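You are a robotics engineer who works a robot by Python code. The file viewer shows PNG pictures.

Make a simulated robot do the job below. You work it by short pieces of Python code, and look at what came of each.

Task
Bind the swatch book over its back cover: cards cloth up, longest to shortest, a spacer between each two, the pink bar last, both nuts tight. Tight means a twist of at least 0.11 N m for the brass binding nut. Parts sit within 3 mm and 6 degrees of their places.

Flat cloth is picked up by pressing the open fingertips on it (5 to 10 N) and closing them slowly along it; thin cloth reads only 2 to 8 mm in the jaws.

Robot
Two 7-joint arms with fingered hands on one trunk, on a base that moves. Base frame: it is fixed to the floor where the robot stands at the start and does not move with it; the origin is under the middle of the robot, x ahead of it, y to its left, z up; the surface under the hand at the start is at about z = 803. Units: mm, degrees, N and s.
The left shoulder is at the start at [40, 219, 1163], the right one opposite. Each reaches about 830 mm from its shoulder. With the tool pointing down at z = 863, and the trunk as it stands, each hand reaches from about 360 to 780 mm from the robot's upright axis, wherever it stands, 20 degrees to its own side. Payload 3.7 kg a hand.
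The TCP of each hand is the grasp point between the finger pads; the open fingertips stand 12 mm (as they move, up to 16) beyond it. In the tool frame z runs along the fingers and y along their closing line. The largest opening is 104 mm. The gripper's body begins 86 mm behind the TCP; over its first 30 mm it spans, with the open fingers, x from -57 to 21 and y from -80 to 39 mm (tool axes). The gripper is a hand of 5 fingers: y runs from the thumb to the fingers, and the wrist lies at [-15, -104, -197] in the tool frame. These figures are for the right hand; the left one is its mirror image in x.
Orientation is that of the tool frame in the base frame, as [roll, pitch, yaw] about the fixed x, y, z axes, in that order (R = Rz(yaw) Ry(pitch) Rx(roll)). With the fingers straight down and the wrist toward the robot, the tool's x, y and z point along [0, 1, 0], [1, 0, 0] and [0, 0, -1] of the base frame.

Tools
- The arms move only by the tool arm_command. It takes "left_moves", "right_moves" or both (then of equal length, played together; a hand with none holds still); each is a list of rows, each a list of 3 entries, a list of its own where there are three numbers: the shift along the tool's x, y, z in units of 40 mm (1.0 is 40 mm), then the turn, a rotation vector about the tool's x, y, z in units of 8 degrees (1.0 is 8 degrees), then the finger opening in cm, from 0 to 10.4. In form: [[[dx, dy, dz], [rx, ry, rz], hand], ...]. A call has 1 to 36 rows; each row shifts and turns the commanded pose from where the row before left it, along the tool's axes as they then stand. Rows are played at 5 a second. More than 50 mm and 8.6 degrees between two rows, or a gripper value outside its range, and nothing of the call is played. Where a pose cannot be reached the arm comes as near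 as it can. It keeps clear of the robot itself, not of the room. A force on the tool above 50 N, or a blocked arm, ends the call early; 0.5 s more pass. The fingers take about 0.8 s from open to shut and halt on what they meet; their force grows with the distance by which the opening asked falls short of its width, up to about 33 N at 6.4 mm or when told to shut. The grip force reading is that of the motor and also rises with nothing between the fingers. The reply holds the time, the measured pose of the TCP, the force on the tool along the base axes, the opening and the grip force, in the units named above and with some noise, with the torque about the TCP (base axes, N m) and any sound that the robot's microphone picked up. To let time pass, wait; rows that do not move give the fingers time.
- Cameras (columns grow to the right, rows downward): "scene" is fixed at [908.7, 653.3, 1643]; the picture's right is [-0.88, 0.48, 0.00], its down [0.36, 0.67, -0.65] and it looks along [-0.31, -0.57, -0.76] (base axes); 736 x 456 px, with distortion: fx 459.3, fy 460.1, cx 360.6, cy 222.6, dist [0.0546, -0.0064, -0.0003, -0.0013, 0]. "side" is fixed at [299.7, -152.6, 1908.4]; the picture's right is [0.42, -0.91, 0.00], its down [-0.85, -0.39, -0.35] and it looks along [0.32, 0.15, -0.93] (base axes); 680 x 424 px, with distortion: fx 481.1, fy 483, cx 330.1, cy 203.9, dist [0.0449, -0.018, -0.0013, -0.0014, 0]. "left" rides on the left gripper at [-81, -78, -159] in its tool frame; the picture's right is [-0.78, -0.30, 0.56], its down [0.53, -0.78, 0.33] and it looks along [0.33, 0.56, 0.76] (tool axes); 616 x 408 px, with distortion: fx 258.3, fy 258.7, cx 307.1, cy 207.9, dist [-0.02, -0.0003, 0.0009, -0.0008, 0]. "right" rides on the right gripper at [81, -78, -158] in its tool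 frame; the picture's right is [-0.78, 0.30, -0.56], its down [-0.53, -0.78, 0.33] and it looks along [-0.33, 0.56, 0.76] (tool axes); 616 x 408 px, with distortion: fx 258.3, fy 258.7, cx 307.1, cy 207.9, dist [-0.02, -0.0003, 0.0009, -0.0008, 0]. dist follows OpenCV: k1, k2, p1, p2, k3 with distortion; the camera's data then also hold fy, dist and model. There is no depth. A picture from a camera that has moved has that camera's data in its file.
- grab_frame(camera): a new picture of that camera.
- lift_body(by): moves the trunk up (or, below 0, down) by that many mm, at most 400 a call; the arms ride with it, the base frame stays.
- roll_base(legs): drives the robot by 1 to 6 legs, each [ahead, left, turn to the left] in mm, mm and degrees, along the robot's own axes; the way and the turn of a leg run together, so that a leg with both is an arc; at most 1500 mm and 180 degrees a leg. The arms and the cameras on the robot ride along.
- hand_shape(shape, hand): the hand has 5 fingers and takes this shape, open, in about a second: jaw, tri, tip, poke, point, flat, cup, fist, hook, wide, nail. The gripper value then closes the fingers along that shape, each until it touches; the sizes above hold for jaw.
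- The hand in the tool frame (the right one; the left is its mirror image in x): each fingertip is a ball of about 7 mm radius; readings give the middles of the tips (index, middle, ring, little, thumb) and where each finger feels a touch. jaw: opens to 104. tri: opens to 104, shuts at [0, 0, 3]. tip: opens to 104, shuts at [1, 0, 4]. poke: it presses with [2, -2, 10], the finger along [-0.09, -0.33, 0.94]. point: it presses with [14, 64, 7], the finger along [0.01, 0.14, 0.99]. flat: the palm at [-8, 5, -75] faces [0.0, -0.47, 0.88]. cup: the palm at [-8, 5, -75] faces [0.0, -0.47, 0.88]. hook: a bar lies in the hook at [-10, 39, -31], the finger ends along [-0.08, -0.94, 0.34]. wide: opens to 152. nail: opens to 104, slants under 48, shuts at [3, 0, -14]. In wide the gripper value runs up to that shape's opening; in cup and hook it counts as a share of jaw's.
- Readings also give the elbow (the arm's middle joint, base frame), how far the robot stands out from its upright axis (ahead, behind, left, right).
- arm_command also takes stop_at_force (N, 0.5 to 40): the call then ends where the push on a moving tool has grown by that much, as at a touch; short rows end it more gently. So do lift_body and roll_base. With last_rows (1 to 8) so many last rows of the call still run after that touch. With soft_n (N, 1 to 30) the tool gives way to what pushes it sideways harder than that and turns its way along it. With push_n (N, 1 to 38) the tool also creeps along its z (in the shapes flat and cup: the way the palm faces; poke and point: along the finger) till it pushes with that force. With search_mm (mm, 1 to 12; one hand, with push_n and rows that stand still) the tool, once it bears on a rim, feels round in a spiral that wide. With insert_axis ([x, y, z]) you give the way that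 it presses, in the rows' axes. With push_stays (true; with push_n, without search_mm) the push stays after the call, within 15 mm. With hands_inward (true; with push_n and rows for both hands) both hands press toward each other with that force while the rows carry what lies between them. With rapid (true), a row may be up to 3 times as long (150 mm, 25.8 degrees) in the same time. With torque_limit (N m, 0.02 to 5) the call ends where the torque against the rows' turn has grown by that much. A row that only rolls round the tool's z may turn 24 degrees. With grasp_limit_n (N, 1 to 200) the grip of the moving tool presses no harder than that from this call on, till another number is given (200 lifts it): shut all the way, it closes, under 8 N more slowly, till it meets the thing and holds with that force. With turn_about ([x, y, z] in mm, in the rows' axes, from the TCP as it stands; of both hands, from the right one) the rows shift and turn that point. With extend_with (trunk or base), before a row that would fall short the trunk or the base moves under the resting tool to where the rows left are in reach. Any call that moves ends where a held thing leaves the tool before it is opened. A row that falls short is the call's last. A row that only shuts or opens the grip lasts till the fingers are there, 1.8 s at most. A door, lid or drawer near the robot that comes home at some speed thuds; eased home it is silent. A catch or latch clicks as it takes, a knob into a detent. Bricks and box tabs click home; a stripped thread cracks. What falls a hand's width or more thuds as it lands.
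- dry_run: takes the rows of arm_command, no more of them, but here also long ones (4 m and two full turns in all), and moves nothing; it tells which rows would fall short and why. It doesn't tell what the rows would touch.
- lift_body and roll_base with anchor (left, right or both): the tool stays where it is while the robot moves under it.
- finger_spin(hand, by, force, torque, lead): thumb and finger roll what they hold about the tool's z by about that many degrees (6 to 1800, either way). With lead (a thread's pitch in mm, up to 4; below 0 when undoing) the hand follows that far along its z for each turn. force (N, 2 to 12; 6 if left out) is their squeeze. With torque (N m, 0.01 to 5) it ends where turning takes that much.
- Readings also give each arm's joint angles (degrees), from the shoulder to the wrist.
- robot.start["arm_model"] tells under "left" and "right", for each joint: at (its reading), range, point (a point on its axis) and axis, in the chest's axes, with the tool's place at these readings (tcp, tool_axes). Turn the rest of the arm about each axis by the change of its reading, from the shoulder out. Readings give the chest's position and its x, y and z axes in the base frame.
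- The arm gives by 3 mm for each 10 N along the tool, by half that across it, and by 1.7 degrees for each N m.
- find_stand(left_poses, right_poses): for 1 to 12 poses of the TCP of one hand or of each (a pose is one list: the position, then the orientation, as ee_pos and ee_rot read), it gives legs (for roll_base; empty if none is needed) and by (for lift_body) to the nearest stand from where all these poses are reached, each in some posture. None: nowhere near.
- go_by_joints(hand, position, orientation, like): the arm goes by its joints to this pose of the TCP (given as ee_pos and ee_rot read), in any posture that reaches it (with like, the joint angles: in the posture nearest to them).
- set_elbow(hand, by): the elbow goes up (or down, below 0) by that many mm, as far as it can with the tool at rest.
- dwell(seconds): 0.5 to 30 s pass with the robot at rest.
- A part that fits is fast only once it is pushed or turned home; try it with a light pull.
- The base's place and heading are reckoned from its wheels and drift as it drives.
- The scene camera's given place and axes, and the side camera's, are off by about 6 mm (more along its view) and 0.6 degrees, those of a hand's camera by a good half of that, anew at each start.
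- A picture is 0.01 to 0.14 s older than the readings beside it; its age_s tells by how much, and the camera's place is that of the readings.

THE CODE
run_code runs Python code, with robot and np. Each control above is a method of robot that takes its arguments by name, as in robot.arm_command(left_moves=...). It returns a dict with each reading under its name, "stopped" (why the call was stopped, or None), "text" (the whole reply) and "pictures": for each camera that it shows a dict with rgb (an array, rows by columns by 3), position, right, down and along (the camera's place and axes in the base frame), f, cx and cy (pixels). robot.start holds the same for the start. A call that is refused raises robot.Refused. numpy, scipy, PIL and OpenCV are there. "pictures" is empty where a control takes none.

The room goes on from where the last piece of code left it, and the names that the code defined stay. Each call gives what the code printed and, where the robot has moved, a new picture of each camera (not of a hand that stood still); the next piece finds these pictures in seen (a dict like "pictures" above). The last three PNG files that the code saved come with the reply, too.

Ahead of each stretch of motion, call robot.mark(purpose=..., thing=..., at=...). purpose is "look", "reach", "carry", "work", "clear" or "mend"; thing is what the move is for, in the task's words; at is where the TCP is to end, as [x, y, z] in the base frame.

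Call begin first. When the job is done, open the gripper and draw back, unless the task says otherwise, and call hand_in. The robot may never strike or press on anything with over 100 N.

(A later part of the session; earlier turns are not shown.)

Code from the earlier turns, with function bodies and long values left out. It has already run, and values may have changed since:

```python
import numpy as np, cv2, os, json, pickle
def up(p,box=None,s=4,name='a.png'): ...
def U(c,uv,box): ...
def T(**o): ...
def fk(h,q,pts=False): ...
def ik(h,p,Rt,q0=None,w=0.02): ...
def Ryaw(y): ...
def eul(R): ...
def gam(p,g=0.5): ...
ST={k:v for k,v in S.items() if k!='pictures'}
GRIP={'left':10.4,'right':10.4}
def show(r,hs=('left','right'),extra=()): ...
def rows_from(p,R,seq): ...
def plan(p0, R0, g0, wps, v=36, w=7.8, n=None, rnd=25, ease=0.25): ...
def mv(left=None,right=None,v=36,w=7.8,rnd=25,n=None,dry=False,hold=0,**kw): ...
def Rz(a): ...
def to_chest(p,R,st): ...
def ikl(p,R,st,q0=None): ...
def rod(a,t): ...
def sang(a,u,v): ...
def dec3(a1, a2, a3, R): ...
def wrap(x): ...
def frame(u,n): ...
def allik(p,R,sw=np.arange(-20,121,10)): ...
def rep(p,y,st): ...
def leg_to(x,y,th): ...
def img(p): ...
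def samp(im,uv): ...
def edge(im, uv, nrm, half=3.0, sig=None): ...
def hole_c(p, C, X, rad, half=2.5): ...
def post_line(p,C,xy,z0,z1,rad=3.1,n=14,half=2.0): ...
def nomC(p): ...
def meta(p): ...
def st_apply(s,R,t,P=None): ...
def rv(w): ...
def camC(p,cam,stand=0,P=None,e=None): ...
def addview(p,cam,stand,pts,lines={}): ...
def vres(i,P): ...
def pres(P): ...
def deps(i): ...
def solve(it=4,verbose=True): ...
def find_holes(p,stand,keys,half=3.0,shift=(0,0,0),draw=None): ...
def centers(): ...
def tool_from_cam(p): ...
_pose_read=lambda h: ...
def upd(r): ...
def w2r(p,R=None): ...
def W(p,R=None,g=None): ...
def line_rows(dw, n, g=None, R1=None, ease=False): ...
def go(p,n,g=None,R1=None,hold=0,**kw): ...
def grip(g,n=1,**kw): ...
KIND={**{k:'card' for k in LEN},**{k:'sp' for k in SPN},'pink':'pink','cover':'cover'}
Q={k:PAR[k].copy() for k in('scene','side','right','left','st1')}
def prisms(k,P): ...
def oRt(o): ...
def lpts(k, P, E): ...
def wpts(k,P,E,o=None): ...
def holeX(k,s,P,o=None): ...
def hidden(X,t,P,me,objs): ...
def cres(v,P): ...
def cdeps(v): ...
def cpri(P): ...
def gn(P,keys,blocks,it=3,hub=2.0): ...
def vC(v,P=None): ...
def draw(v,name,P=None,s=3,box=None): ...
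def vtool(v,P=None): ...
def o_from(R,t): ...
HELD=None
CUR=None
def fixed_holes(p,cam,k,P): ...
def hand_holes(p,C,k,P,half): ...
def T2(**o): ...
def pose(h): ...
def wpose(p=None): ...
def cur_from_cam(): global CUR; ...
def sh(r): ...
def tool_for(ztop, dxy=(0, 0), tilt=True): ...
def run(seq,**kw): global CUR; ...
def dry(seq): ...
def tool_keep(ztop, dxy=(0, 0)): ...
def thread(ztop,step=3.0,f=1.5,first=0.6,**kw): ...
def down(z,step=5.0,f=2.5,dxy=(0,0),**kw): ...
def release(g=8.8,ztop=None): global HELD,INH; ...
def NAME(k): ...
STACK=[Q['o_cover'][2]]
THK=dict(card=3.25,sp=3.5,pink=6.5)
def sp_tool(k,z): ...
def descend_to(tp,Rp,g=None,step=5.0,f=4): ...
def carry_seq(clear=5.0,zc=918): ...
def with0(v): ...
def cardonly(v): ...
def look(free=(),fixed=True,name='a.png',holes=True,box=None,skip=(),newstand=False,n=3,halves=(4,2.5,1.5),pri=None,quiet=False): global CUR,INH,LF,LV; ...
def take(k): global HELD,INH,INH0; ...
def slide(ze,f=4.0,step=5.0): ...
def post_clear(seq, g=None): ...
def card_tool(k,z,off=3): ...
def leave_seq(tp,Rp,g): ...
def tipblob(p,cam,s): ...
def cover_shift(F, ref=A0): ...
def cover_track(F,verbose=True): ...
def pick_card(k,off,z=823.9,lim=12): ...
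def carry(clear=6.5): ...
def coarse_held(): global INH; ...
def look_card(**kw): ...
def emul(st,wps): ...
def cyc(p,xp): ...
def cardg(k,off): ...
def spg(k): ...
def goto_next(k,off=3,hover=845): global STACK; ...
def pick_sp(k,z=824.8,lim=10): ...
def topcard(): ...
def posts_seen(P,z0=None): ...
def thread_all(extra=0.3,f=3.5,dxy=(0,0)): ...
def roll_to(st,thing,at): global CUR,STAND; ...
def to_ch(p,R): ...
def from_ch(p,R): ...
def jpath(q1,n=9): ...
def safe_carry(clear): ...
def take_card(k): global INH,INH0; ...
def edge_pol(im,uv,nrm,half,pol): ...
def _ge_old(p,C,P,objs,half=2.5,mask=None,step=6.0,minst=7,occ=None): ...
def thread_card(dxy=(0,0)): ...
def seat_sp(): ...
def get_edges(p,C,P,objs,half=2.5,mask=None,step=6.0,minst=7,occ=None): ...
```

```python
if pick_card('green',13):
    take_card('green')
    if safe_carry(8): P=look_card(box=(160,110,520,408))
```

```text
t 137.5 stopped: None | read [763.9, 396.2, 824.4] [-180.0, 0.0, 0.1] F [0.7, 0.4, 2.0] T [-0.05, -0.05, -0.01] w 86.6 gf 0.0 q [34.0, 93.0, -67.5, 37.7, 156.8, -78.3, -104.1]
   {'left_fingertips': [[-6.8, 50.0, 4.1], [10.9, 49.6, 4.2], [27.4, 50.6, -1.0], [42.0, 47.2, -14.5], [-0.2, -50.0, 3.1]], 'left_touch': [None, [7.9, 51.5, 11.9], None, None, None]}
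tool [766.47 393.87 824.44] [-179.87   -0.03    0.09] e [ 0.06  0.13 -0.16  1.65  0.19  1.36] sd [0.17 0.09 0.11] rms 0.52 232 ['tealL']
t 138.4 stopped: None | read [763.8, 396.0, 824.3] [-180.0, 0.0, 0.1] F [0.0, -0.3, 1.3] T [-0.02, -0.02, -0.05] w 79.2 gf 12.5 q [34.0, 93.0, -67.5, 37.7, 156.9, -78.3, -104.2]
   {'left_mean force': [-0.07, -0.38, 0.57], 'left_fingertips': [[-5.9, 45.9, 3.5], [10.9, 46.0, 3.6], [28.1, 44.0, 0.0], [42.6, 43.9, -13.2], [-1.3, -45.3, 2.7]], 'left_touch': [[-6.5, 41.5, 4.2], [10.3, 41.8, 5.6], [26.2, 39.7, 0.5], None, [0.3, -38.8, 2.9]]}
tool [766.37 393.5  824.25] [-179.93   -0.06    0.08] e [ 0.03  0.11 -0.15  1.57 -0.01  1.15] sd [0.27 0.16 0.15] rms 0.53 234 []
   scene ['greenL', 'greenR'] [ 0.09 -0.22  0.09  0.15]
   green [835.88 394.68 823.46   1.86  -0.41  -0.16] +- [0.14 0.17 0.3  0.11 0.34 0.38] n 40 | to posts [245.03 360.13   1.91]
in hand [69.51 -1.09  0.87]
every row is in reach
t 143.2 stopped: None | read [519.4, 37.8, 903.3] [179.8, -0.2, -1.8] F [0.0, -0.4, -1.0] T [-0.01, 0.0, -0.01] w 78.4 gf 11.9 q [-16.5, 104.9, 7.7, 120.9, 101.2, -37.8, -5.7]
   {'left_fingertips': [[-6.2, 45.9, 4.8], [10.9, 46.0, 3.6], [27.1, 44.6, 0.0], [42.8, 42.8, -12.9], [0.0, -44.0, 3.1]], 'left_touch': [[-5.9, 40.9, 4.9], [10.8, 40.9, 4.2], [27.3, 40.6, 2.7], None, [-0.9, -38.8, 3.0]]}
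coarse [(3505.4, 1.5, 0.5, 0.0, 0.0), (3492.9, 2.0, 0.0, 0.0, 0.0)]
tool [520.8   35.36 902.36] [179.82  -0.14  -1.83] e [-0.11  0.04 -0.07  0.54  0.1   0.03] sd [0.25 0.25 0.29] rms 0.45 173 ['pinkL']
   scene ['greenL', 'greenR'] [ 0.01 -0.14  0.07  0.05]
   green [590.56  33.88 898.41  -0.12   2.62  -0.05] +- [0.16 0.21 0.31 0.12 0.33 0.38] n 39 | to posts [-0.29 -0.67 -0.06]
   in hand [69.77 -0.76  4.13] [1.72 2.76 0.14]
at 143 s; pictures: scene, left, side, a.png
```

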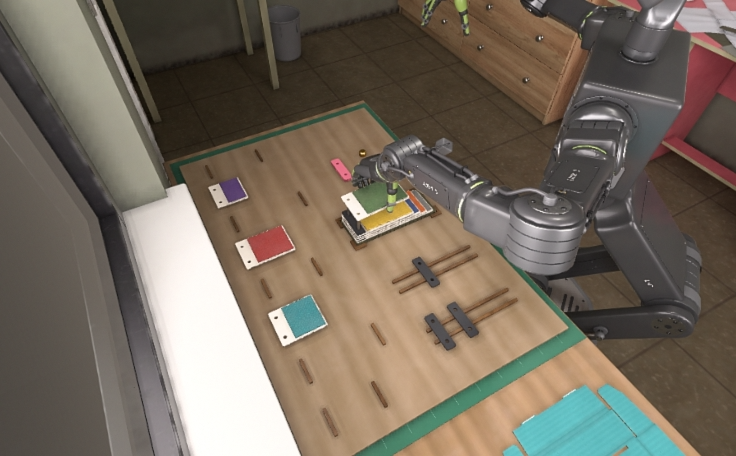

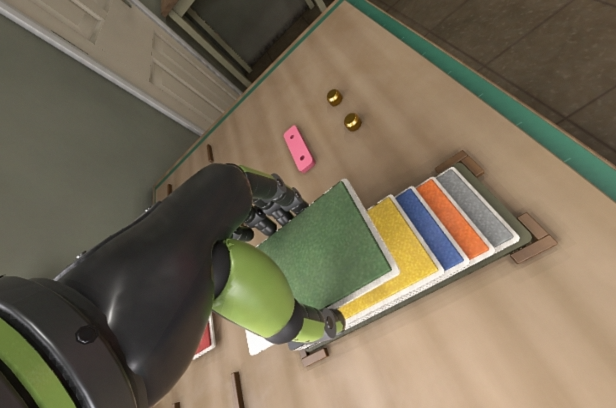

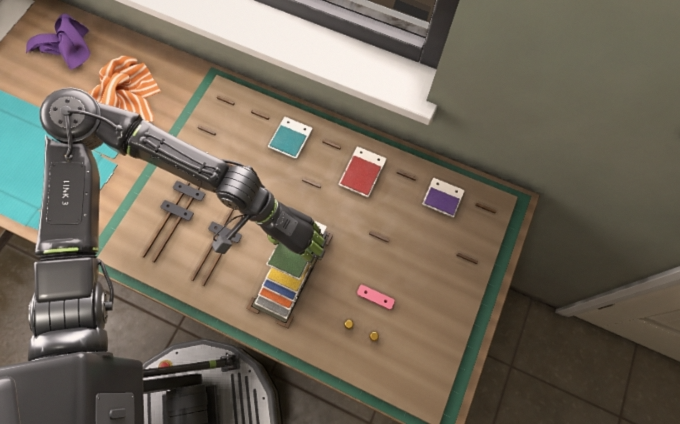

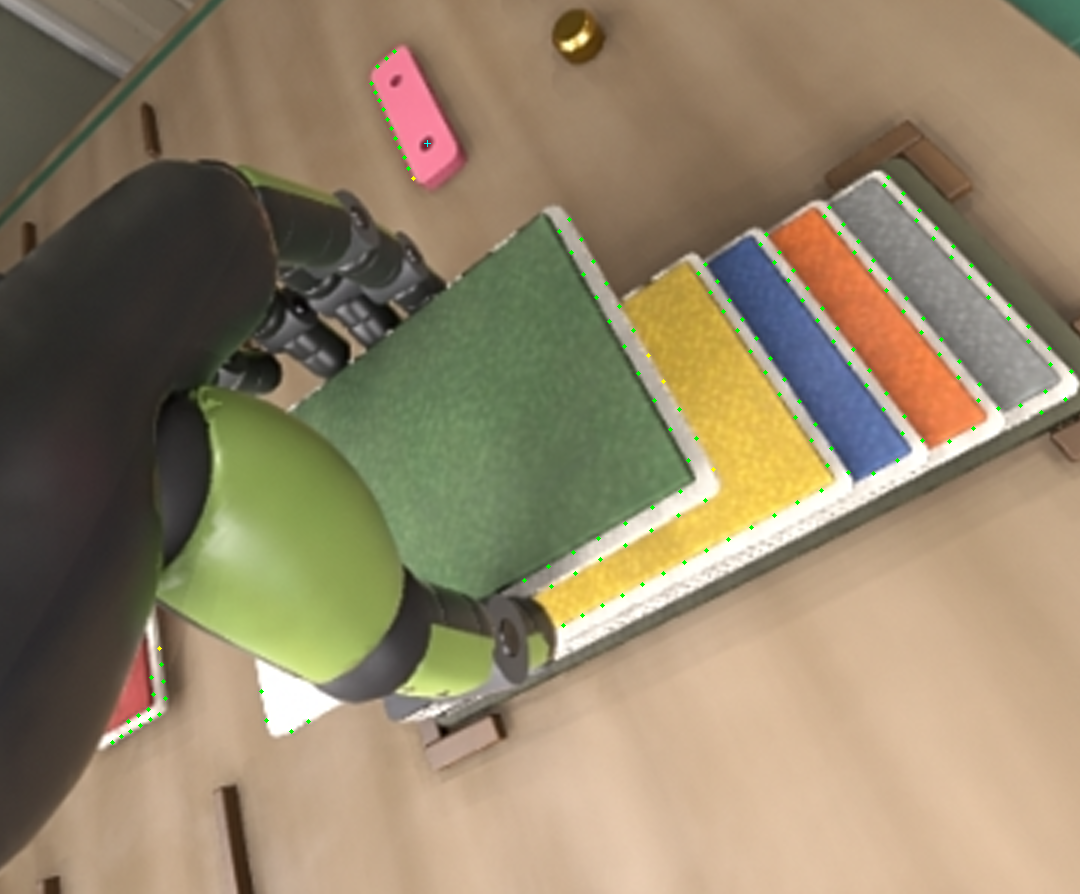

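```python
ok=thread_card((-0.2,0.1))
print(ok,'gap',Q['o_green'][2]-STACK[-1]-3.2)
```

```text
t 144.8 stopped: None | read [519.9, 38.2, 885.9] [179.8, -0.2, -1.8] F [-0.3, 0.1, -0.6] T [-0.05, 0.0, -0.01] w 78.4 gf 11.8 q [-19.8, 105.0, 7.7, 120.8, 99.3, -35.0, -5.4]
   {'left_fingertips': [[-6.2, 45.9, 4.8], [10.9, 46.0, 3.6], [27.1, 44.6, 0.0], [42.8, 42.8, -12.9], [0.0, -44.0, 3.1]], 'left_touch': [[-6.0, 40.8, 3.6], [11.1, 40.9, 3.5], [27.1, 41.2, 3.2], None, [-0.5, -39.2, 2.8]]}
coarse [(3486.8, 2.0, 0.0, 0.0, 0.0), (3474.9, 1.5, 0.5, 0.0, 0.0)]
tool [521.19  35.84 886.02] [179.85  -0.12  -1.78] e [-0.09  0.03  0.02 -0.98 -0.57  1.05] sd [0.32 0.26 0.35] rms 0.49 158 ['pinkL']
   green [590.89  34.61 882.22  -0.03   2.73   0.12] +- [0.22 0.25 0.57 0.14 0.37 0.47] n 39 | to posts [0.04 0.06 0.03]
   in hand [69.69 -0.94  3.95] [1.76 2.85 0.27]
t 146.6 stopped: None | read [519.3, 39.1, 855.2] [179.9, -0.2, -1.9] F [-0.4, -0.2, 0.4] T [-0.01, 0.01, -0.01] w 77.9 gf 11.9 q [-26.9, 105.9, 8.2, 120.2, 95.3, -29.1, -4.1]
   {'left_fingertips': [[-6.6, 45.7, 4.6], [10.9, 46.0, 3.6], [27.9, 44.5, 0.8], [42.8, 42.8, -12.9], [-1.0, -42.7, 3.3]], 'left_touch': [[-6.1, 41.3, 4.5], [10.5, 41.2, 3.9], [26.5, 40.0, 2.4], None, [0.2, -39.1, 2.9]]}
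coarse [(3466.1, 2.0, 0.5, 0.0, 0.0), (3454.7, 1.0, 1.0, 0.0, 0.0)]
tool [521.18  36.45 854.99] [179.96  -0.22  -1.84] e [-0.03 -0.04 -0.03 -0.7  -0.26  0.11] sd [0.28 0.22 0.31] rms 0.36 147 ['pinkL']
   green [590.76  35.43 851.81   0.27   1.94  -0.  ] +- [0.2  0.26 0.57 0.13 0.38 0.48] n 39 | to posts [-0.09  0.88  0.33]
   in hand [69.57 -1.21  3.44] [2.11 2.17 0.05]
expected top 850.8000000000001
True gap 1.0128036927539368
at 147 s; pictures: scene, left, side, a.png, b.png
```

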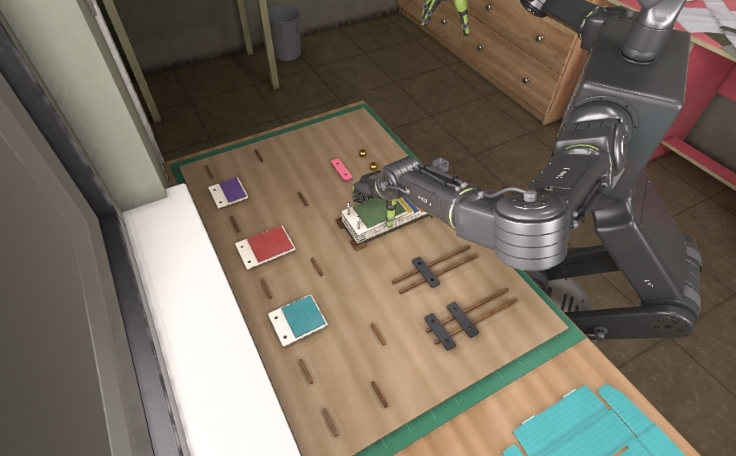

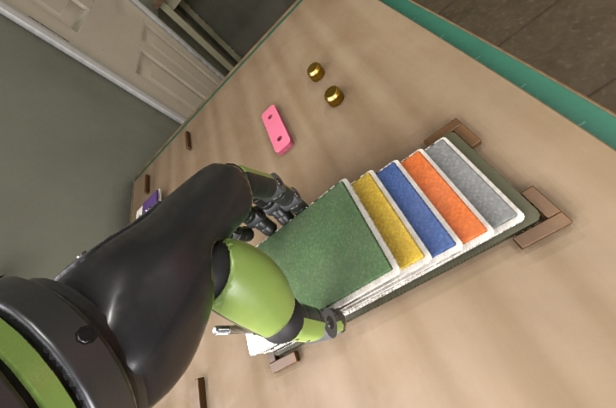

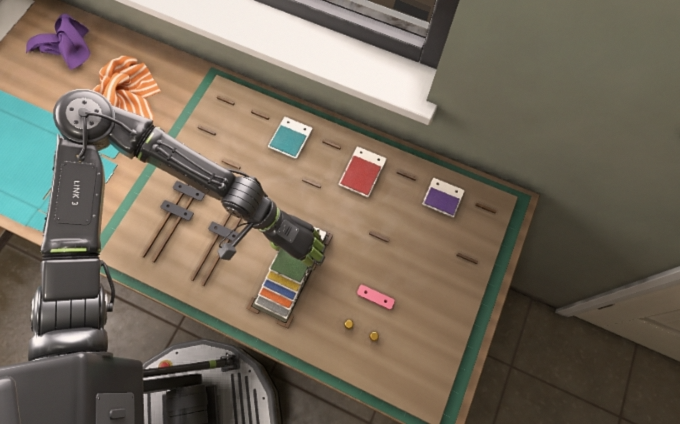

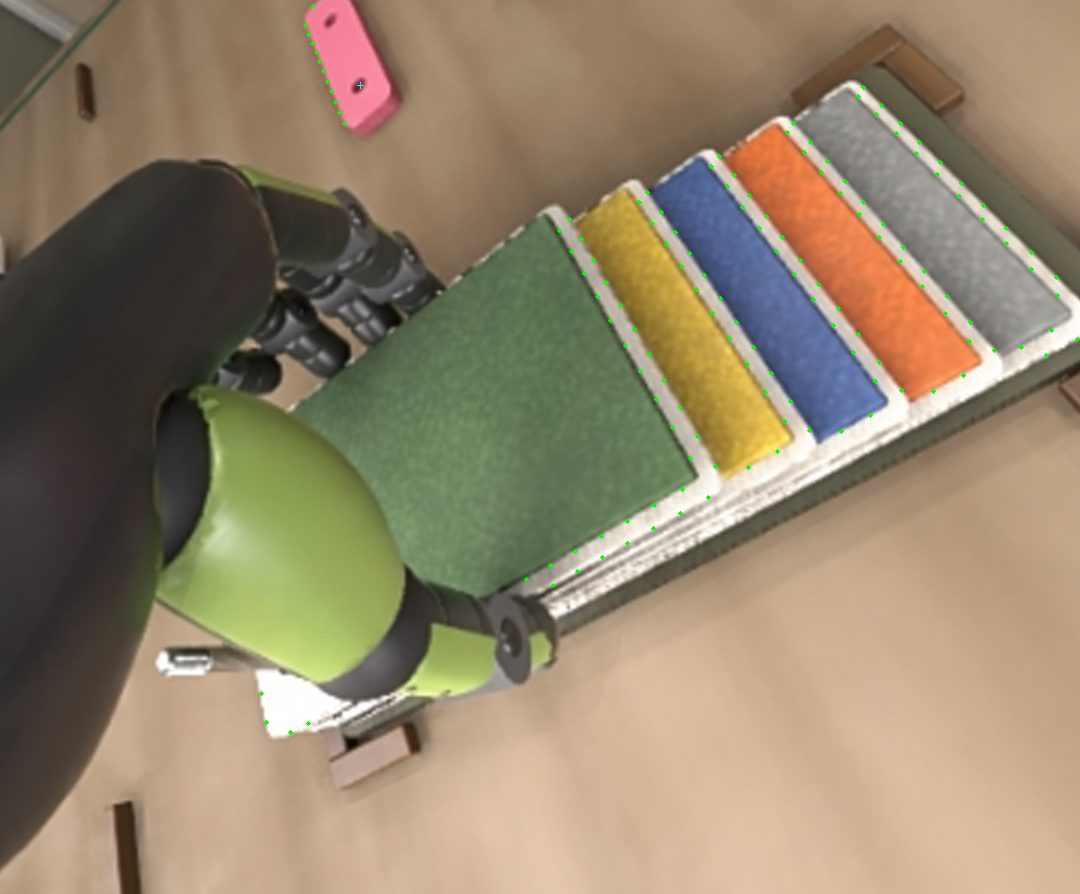

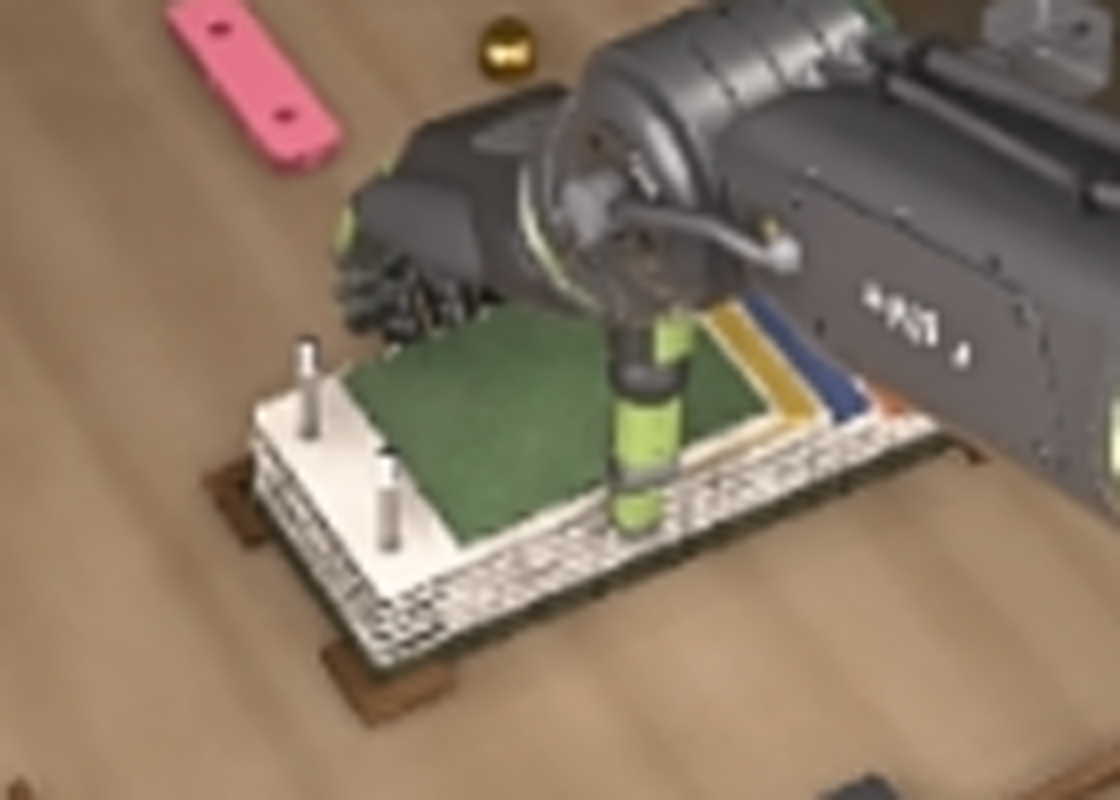

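```python
for k in ['i0','o1','o0']:
    seq=leave_seq(*sp_tool(k,845),8.9)
    txt=robot.dry_run(left_moves=rows_from(*CUR,seq+[(*sp_tool(k,824),8.9)]))['text'].split('left fingertips')[0].strip()
    print(k,Q['o_'+k][:4].round(1),len(seq),post_clear(seq),txt)
```

```text
i0 [510.7 216.5 824.   -0.1] 10 27.6 every row is in reach
o1 [510.9 346.4 824.    0.2] 13 27.6 every row is in reach
o0 [565.4 346.4 824.    0. ] 13 26.8 every row is in reach
at 147 s; pictures: scene, side
```

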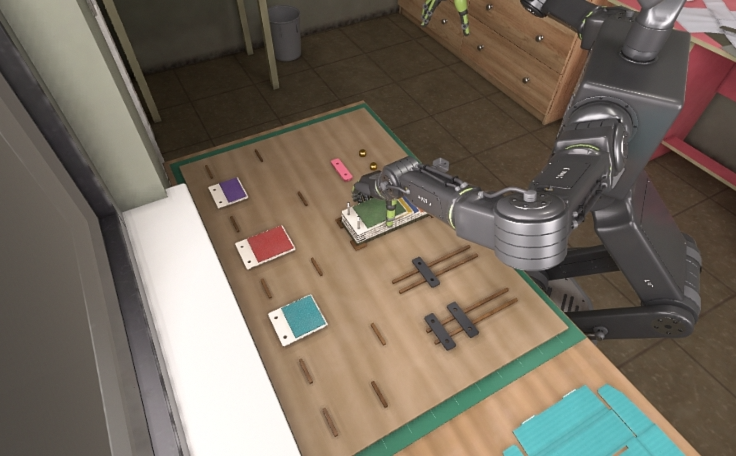

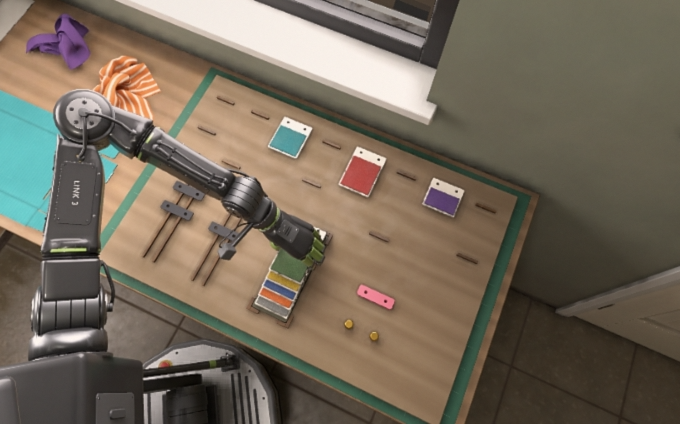

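```python
def chain(wps):
    seq=[(np.array(p,float),Ryaw(y) if np.isscalar(y) else y,8.9) for p,y in wps]
    return robot.dry_run(left_moves=rows_from(*CUR,seq))['text'].split('left fingertips')[0].strip()
for k in ['i0','o1','o0']:
    s=sp_tool(k,824)[0]
    for off in (18,):
        c=card_tool('red',824,off)[0];cx=590.85-(Q['o_red'][0]-c[0])
        w=[(CUR[0]+[0,0,45],0),(s+[0,0,40],0),(s,0),(s+[0,0,60],0),([588,35,918],0),([588,35,855],0),([588,35,880],0),([635,30,895],0),(c+[0,0,30],0),(c,0),(c+[0,0,60],0),([cx,35,910],0),([cx,35,860],0)]
        print(k,off,c,chain(w))
```

```text
i0 18 [771.09587998 -15.80319169 824.        ] every row is in reach
o1 18 [771.09587998 -15.80319169 824.        ] every row is in reach
o0 18 [771.09587998 -15.80319169 824.        ] every row is in reach
at 147 s; pictures: scene, side
```

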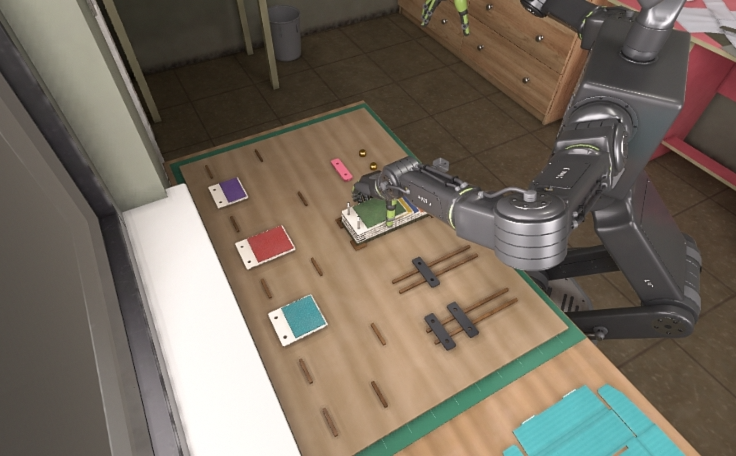

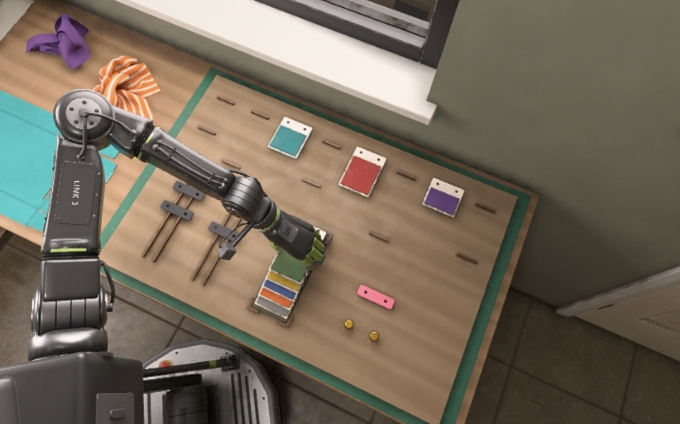

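```python
if goto_next('o1'): P=look(free=['o1'])
```

```text
post clearance 27.6 every row is in reach
expected top 850.8000000000001 seen 851.81
t 147.8 stopped: None | read [519.1, 39.2, 855.3] [179.9, -0.1, -1.8] F [-0.4, 0.7, 0.3] T [-0.01, 0.04, -0.01] w 89.3 gf 0.1 q [-26.9, 105.8, 8.2, 120.3, 95.4, -29.1, -4.1]
   {'left_mean force': [0.3, -0.16, -0.09], 'left_fingertips': [[-6.0, 50.9, 3.9], [10.9, 50.6, 3.8], [28.2, 51.8, 0.8], [42.4, 51.7, -16.0], [-0.2, -51.8, 2.9]]}
t 151.6 stopped: None | read [506.7, 347.9, 844.3] [179.8, 0.3, 0.4] F [-0.1, 0.3, -0.1] T [0.01, 0.0, -0.03] w 89.9 gf 0.0 q [66.6, 137.8, -98.5, 120.3, 136.8, -45.8, -81.2]
   {'left_fingertips': [[-5.8, 52.5, 4.2], [10.9, 50.6, 3.8], [28.2, 51.8, 0.8], [43.2, 51.3, -16.5], [-0.2, -51.8, 2.9]]}
tool [508.57 344.77 844.07] [179.92   0.24   0.41] e [-0.   -0.06 -0.04 -0.35  0.32 -0.61] sd [0.31 0.43 0.43] rms 0.55 163 []
   o1 [510.33 345.41 823.99   0.29  -0.     0.01] +- [0.24 0.34 0.15 0.25 0.1  0.1 ] n 32 | to posts [-80.52 310.86   0.35]
at 152 s; pictures: scene, left, side, a.png
```

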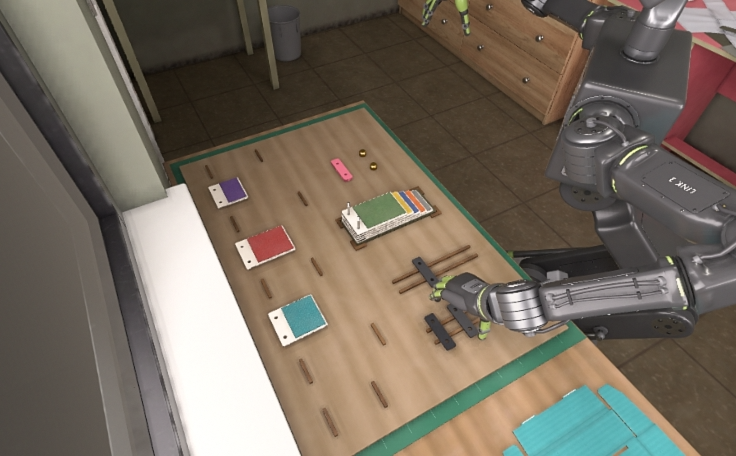

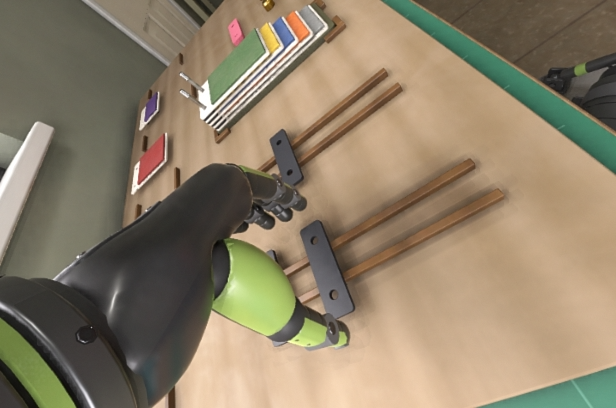

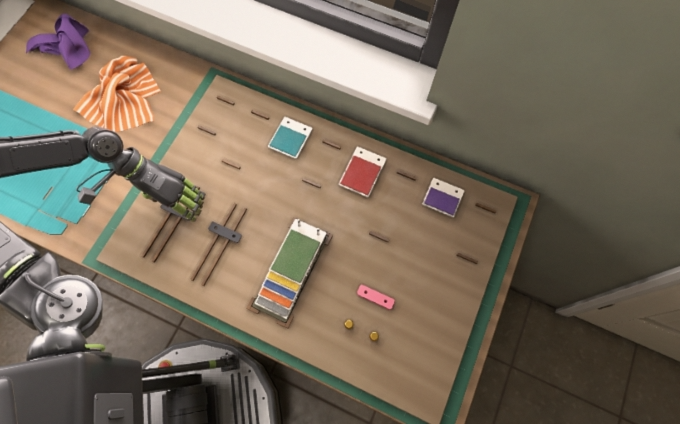

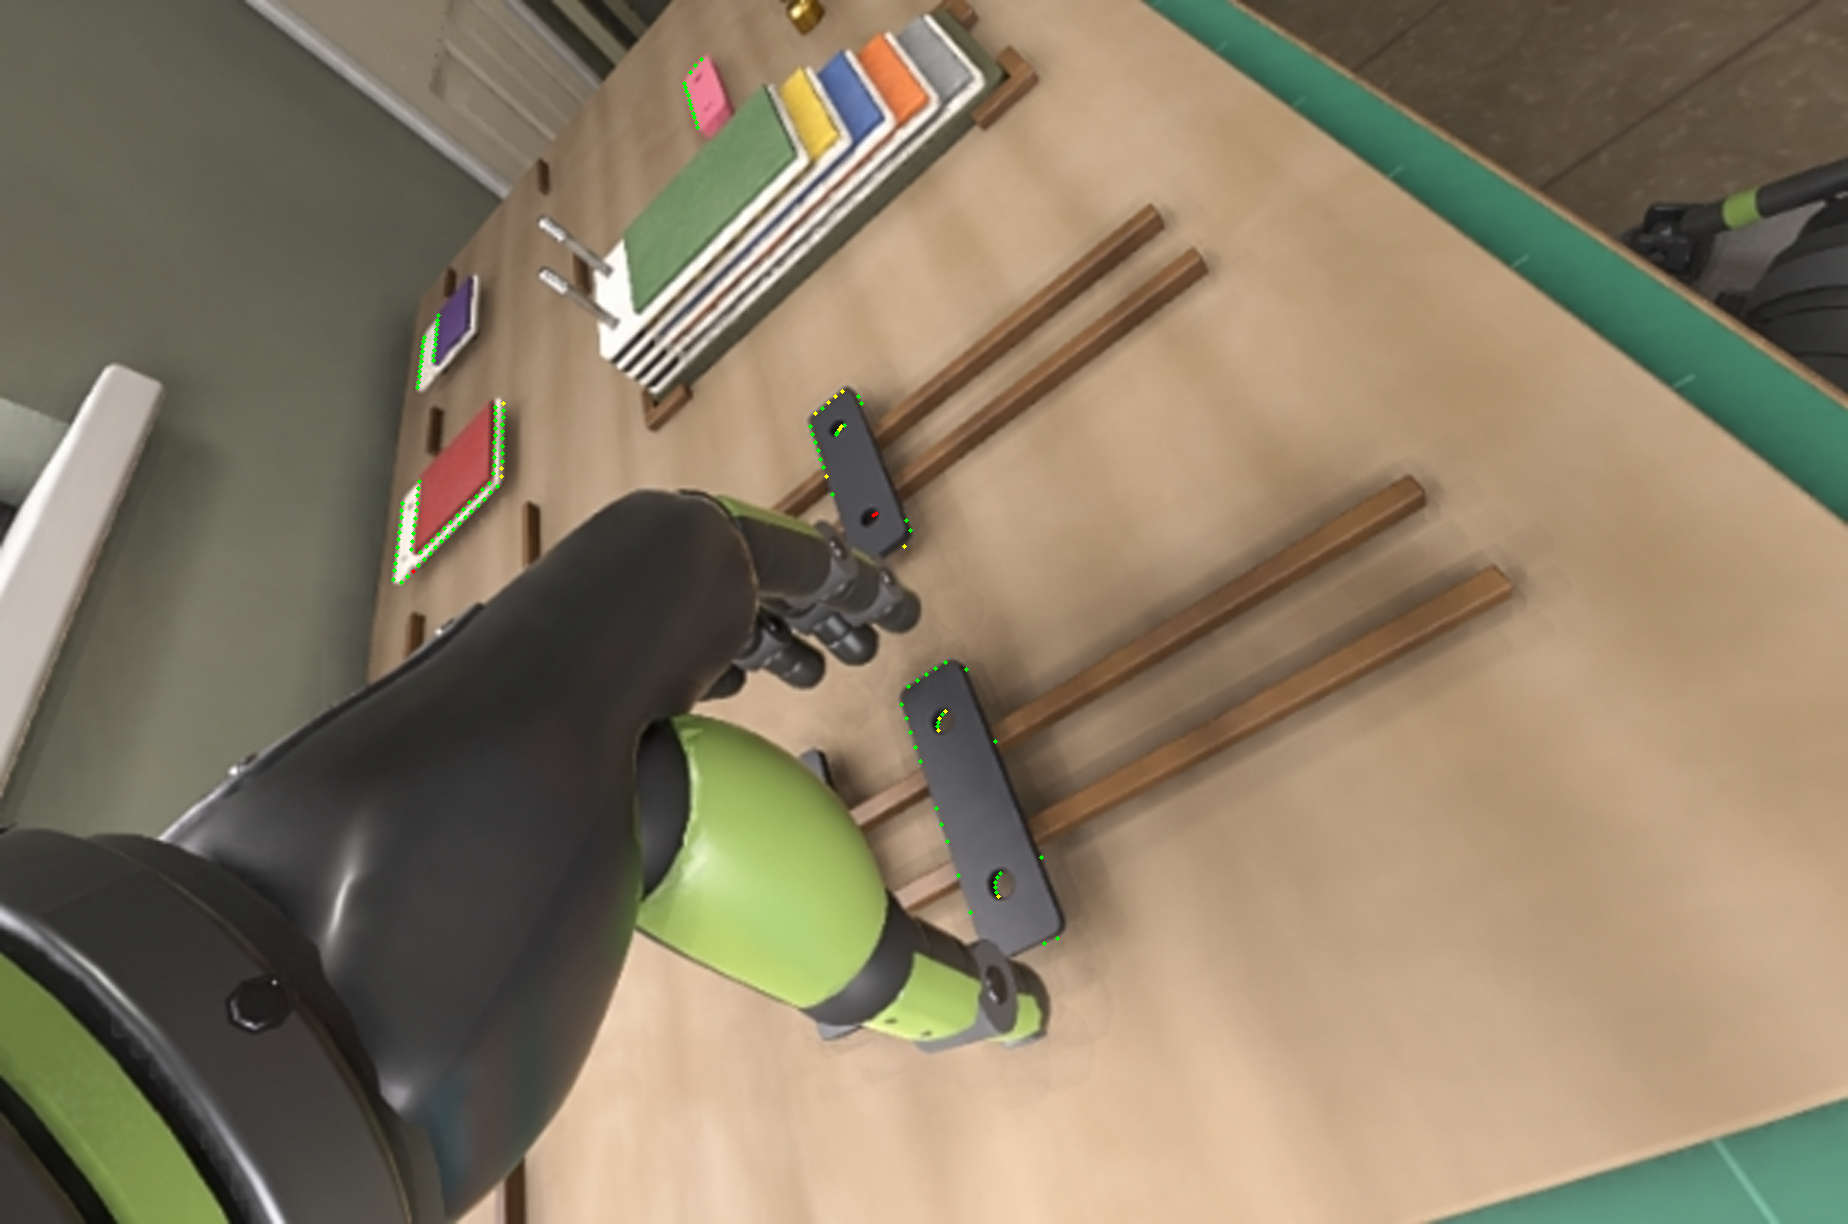

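```python
if pick_sp('o1') and safe_carry(5):
    P=look(free=[topcard()],box=(160,110,560,408)); posts_seen(P)
```

```text
t 152.8 stopped: None | read [506.8, 348.4, 826.3] [180.0, -0.3, 0.5] F [-0.6, 0.5, 0.6] T [-0.01, 0.02, 0.01] w 89.9 gf 0.0 q [67.8, 136.5, -102.4, 120.1, 135.2, -42.9, -82.6]
   {'left_fingertips': [[-5.8, 52.5, 4.2], [10.9, 50.6, 3.8], [28.2, 51.8, 0.8], [43.2, 51.3, -16.5], [-0.2, -51.8, 2.9]]}
tool [507.8  345.21 825.14] [-179.92   -0.35    0.43] e [ 0.01 -0.03  0.09  0.54 -0.74 -0.75] sd [0.24 0.25 0.4 ] rms 0.56 154 []
t 154.1 stopped: None | read [506.7, 348.3, 826.6] [180.0, -0.3, 0.5] F [-0.2, -0.1, -0.4] T [0.02, -0.01, 0.0] w 78.3 gf 9.9 q [67.8, 136.6, -102.4, 120.1, 135.2, -42.9, -82.5]
   {'left_mean force': [0.05, 0.26, -0.08], 'left_fingertips': [[-6.2, 46.4, 4.2], [10.9, 45.5, 4.0], [28.5, 42.1, 1.2], [41.4, 42.7, -13.0], [0.1, -44.7, 3.8]], 'left_touch': [[-6.5, 41.3, 4.6], [10.8, 41.1, 4.2], None, None, [-0.4, -39.1, 3.6]]}
tool [507.65 346.08 825.52] [-179.95   -0.34    0.41] e [-0.02 -0.01  0.05  0.65  0.26 -0.7 ] sd [0.31 0.32 0.38] rms 0.52 159 []
   o1 [510.35 345.22 824.02   0.75  -0.04   0.01] +- [0.25 0.3  0.2  0.26 0.3  0.19] n 24 | to posts [-80.5  310.67   0.81]
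in hand [2.68 0.89 1.52]
every row is in reach
t 158.1 stopped: None | read [584.5, 39.3, 900.9] [-179.9, -0.1, -0.8] F [0.4, -0.4, 1.3] T [0.0, 0.03, -0.02] w 78.3 gf 10.4 q [28.7, 77.6, -21.0, 107.5, 90.8, -65.1, -14.9]
   {'left_fingertips': [[-4.4, 46.4, 4.4], [10.9, 45.5, 4.0], [28.5, 42.1, 1.2], [41.4, 42.7, -13.0], [-1.1, -44.1, 2.9]], 'left_touch': [[-4.8, 41.3, 4.4], [10.8, 40.9, 3.6], None, None, [-0.9, -39.4, 2.8]]}
tool [585.64  35.52 900.05] [-179.81   -0.14   -0.71] e [ 0.05  0.02 -0.04 -1.11 -0.01 -0.4 ] sd [0.3  0.25 0.28] rms 0.49 225 ['pinkL']
   green [590.47  34.94 852.3   -0.03  -0.     0.  ] +- [0.11 0.18 0.36 0.11 0.05 0.05] n 46 | to posts [-0.38  0.39  0.03]
   o1 [588.37  34.17 898.72   0.01   0.41   0.23] +- [0.21 0.24 0.41 0.24 0.68 0.32] n 53 | to posts [-2.48 -0.38  0.07]
   in hand [2.75 1.31 1.33] [0.71 0.55 0.05]
post L [-0.01 -0.02] 5.88 [0.82 0.22]
post R [-0.16 -0.13] 5.49 [1.07 0.13]
at 158 s; pictures: scene, left, side, a.png
```

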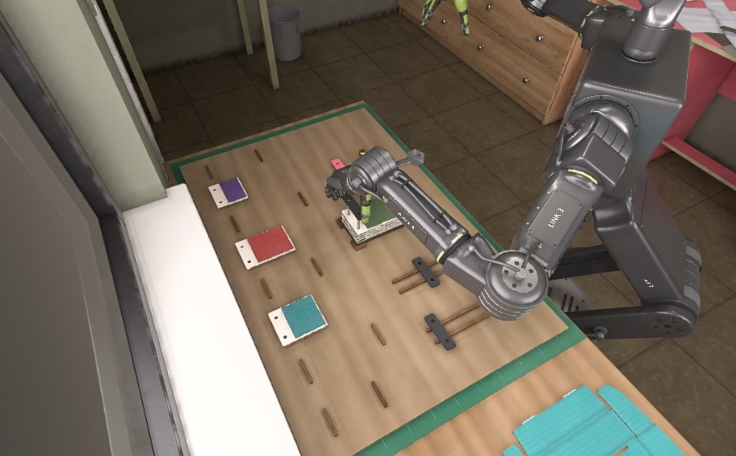

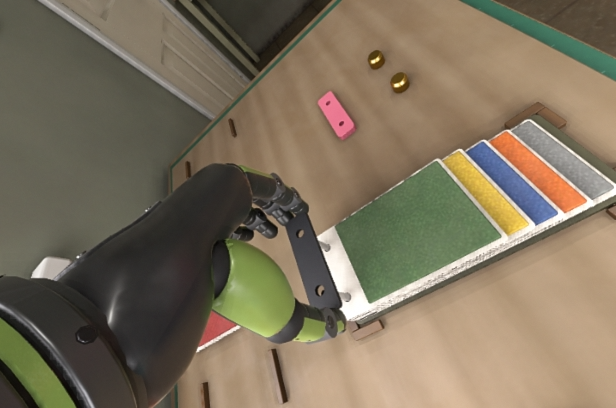

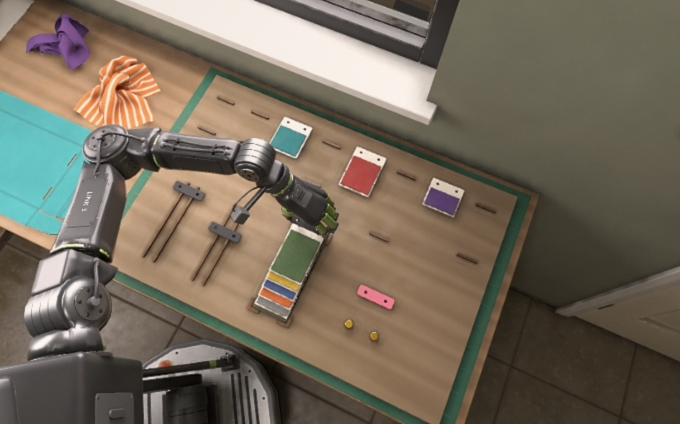

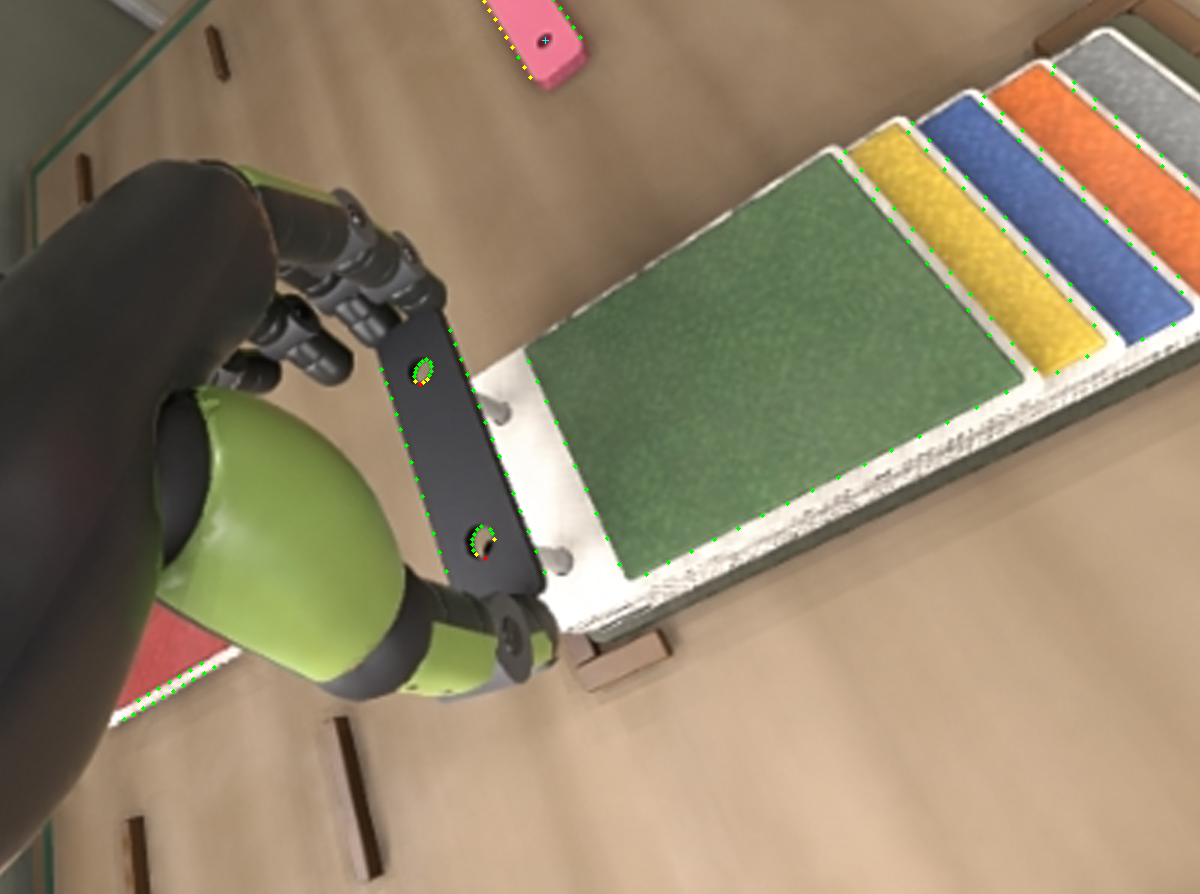

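```python
STACK[-1]=851.3; Q['o_green'][2]=851.6
if seat_sp(): print('seated')
```

```text
t 160.2 stopped: stopped in row 8 (left hand): the force on the tool changed by as much as was asked; the commanded pose now lies on the row's line, as far along as the tool got | read [587.7, 38.7, 882.4] [180.0, -0.2, -0.8] F [0.4, -1.2, 0.2] T [0.03, 0.0, 0.01] w 75.4 gf 9.9 q [26.5, 77.4, -21.5, 106.6, 90.3, -62.7, -16.3]
   {'left_fingertips': [[-6.5, 45.0, 4.8], [9.1, 46.1, 4.6], [27.9, 41.7, 0.3], [42.2, 43.2, -11.9], [0.1, -43.9, 3.0]], 'left_touch': [[-5.8, 41.0, 4.5], [9.8, 40.0, 4.4], None, None, [-0.5, -39.1, 2.9]], 'stopped in row 8 (left hand)': "the force on the tool changed by as much as was asked; the commanded pose now lies on the row's line, as far along as the tool got"}
tool [588.89  35.95 883.31] [-179.91   -0.1    -0.66] e [ 0.02  0.1  -0.08 -1.51  1.41  0.29] sd [0.24 0.19 0.19] rms 0.47 182 ['pinkL']
   o1 [591.76  35.03 881.76  -0.54   0.47   0.07] +- [0.2  2.   0.39 0.28 0.75 0.35] n 27 | to posts [ 0.91  0.48 -0.48]
   in hand [2.88 0.89 1.55] [ 0.12  0.57 -0.02]
gap 27.06 elbow [512.6, 421.8, 1041.5]
at 160 s; pictures: scene, left, side, a.png
```

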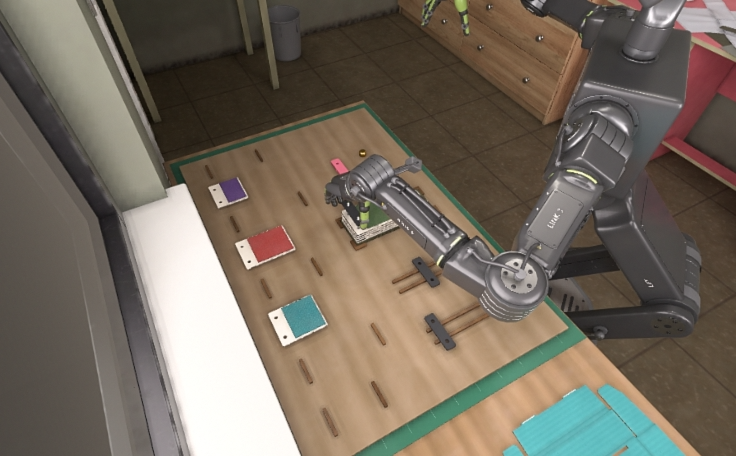

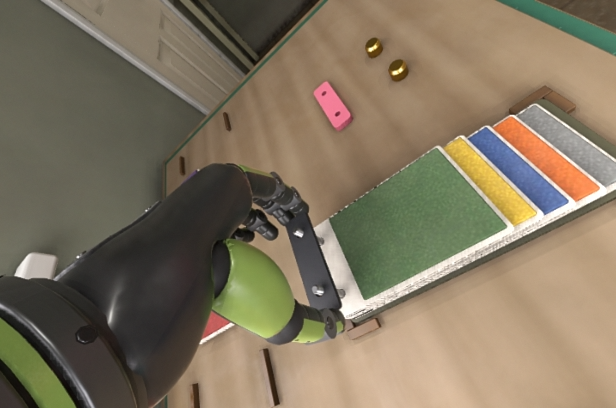

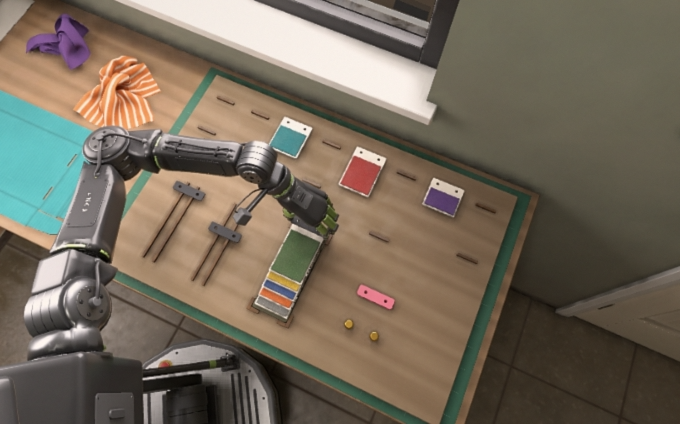

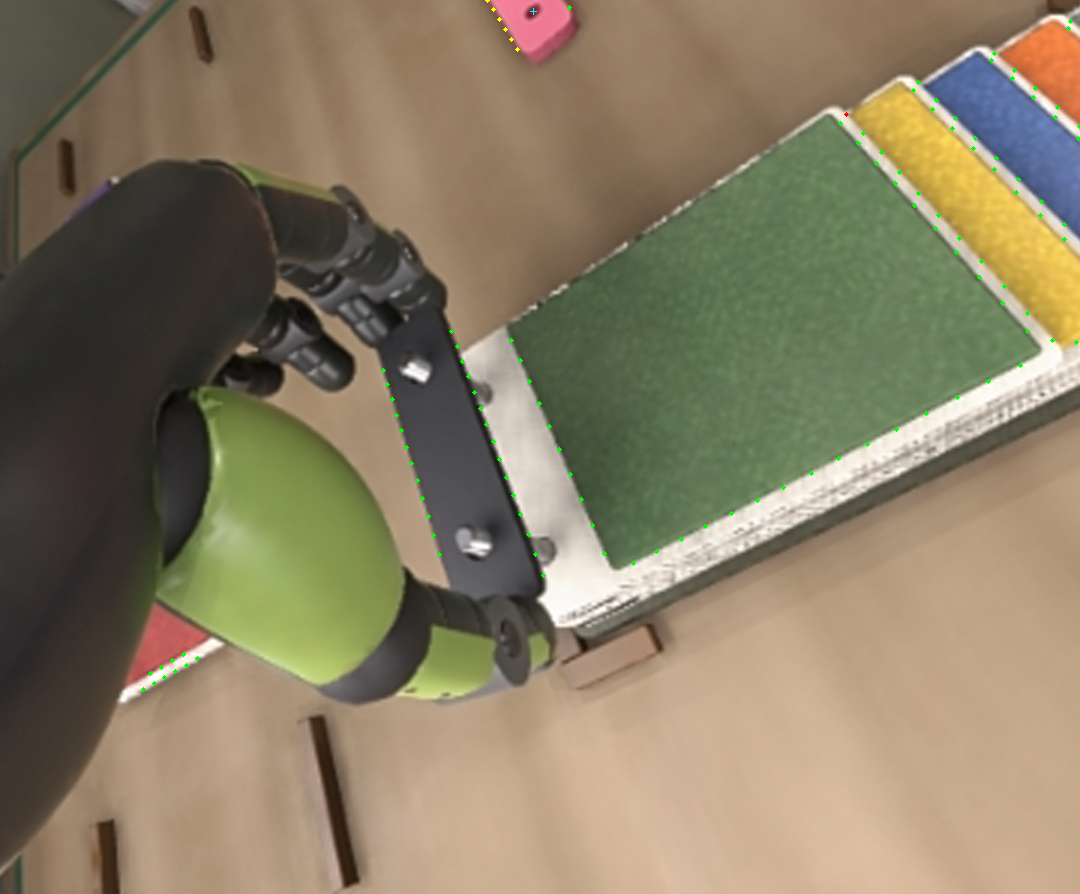

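```python
def seat_more(f=3.5,extra=0.3):
    z0=Q['o_'+HELD][2];g=GRIP['left'];ze=STACK[-1]+THK[KIND[HELD]]-extra
    zs=np.r_[z0-0.8,np.linspace(z0-0.8,ze,int(np.ceil((z0-0.8-ze)/5))+1)[1:]]
    r=run([(*tool_keep(z),g) for z in zs],stop_at_force=f)
    P=look(box=(160,110,520,408));gap=Q['o_'+HELD][2]-STACK[-1]-THK[KIND[HELD]];print('gap',round(gap,2));return abs(gap)<1.6
if seat_more() and goto_next('red',18): P=look(free=['red'])
```

```text
t 162.2 stopped: None | read [588.5, 39.4, 855.3] [-180.0, -0.1, -0.2] F [0.0, -0.9, 2.1] T [-0.03, 0.03, -0.01] w 74.9 gf 7.6 q [23.1, 77.0, -22.6, 106.3, 88.5, -58.5, -16.6]
   {'left_fingertips': [[-5.1, 46.9, 4.8], [11.0, 45.9, 3.7], [27.8, 40.3, 0.7], [41.9, 42.0, -11.3], [-0.7, -44.7, 3.2]], 'left_touch': [[-6.7, 39.7, 4.1], [10.6, 39.6, 4.2], None, None, [-0.7, -40.1, 2.8]]}
tool [588.05  35.6  855.87] [-179.93   -0.04   -0.14] e [-0.02  0.07 -0.07 -0.88  0.1   1.01] sd [0.16 0.14 0.17] rms 0.55 164 ['pinkL']
   o1 [591.43  34.71 854.36   0.07   0.24   0.04] +- [0.27 2.   0.38 0.46 1.   0.35] n 12 | to posts [0.58 0.16 0.13]
   in hand [3.38 0.88 1.51] [ 0.22  0.28 -0.04]
gap -0.34
post clearance 15.2 every row is in reach
expected top 854.6999999999999 seen 854.36
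t 163.2 stopped: None | read [588.5, 39.6, 855.0] [-179.9, -0.1, -0.2] F [1.1, 0.2, 0.3] T [-0.03, 0.01, -0.02] w 88.8 gf 0.0 q [23.0, 77.0, -22.6, 106.3, 88.5, -58.5, -16.6]
   {'left_mean force': [0.19, -0.03, 0.41], 'left_fingertips': [[-6.0, 51.5, 4.3], [11.2, 52.1, 3.8], [28.2, 52.5, 0.2], [42.0, 51.0, -16.0], [0.1, -53.0, 3.0]]}
t 165.5 stopped: None | read [770.3, -14.7, 845.0] [-179.9, 0.0, -0.2] F [0.2, 0.1, -0.6] T [0.03, -0.01, -0.02] w 86.5 gf 0.0 q [62.8, 47.2, -30.4, 39.7, 78.9, -77.0, -56.8]
   {'left_fingertips': [[-5.1, 50.0, 4.0], [10.6, 49.6, 4.0], [27.1, 50.3, 1.3], [43.3, 51.1, -16.0], [0.6, -50.2, 2.8]]}
tool [771.53 -17.25 843.96] [-179.9     0.04   -0.31] e [-0.   -0.01 -0.18  0.74 -0.79 -0.15] sd [0.41 0.48 0.53] rms 0.39 83 []
   scene ['redL', 'redR'] [ 0.08  0.06  0.16 -0.24]
   red [836.31 -15.1  823.36   0.03  -0.02   0.01] +- [0.21 0.29 0.15 0.15 0.1  0.1 ] n 33 | to posts [245.46 -49.65   0.09]
at 165 s; pictures: scene, left, side, a.png
```

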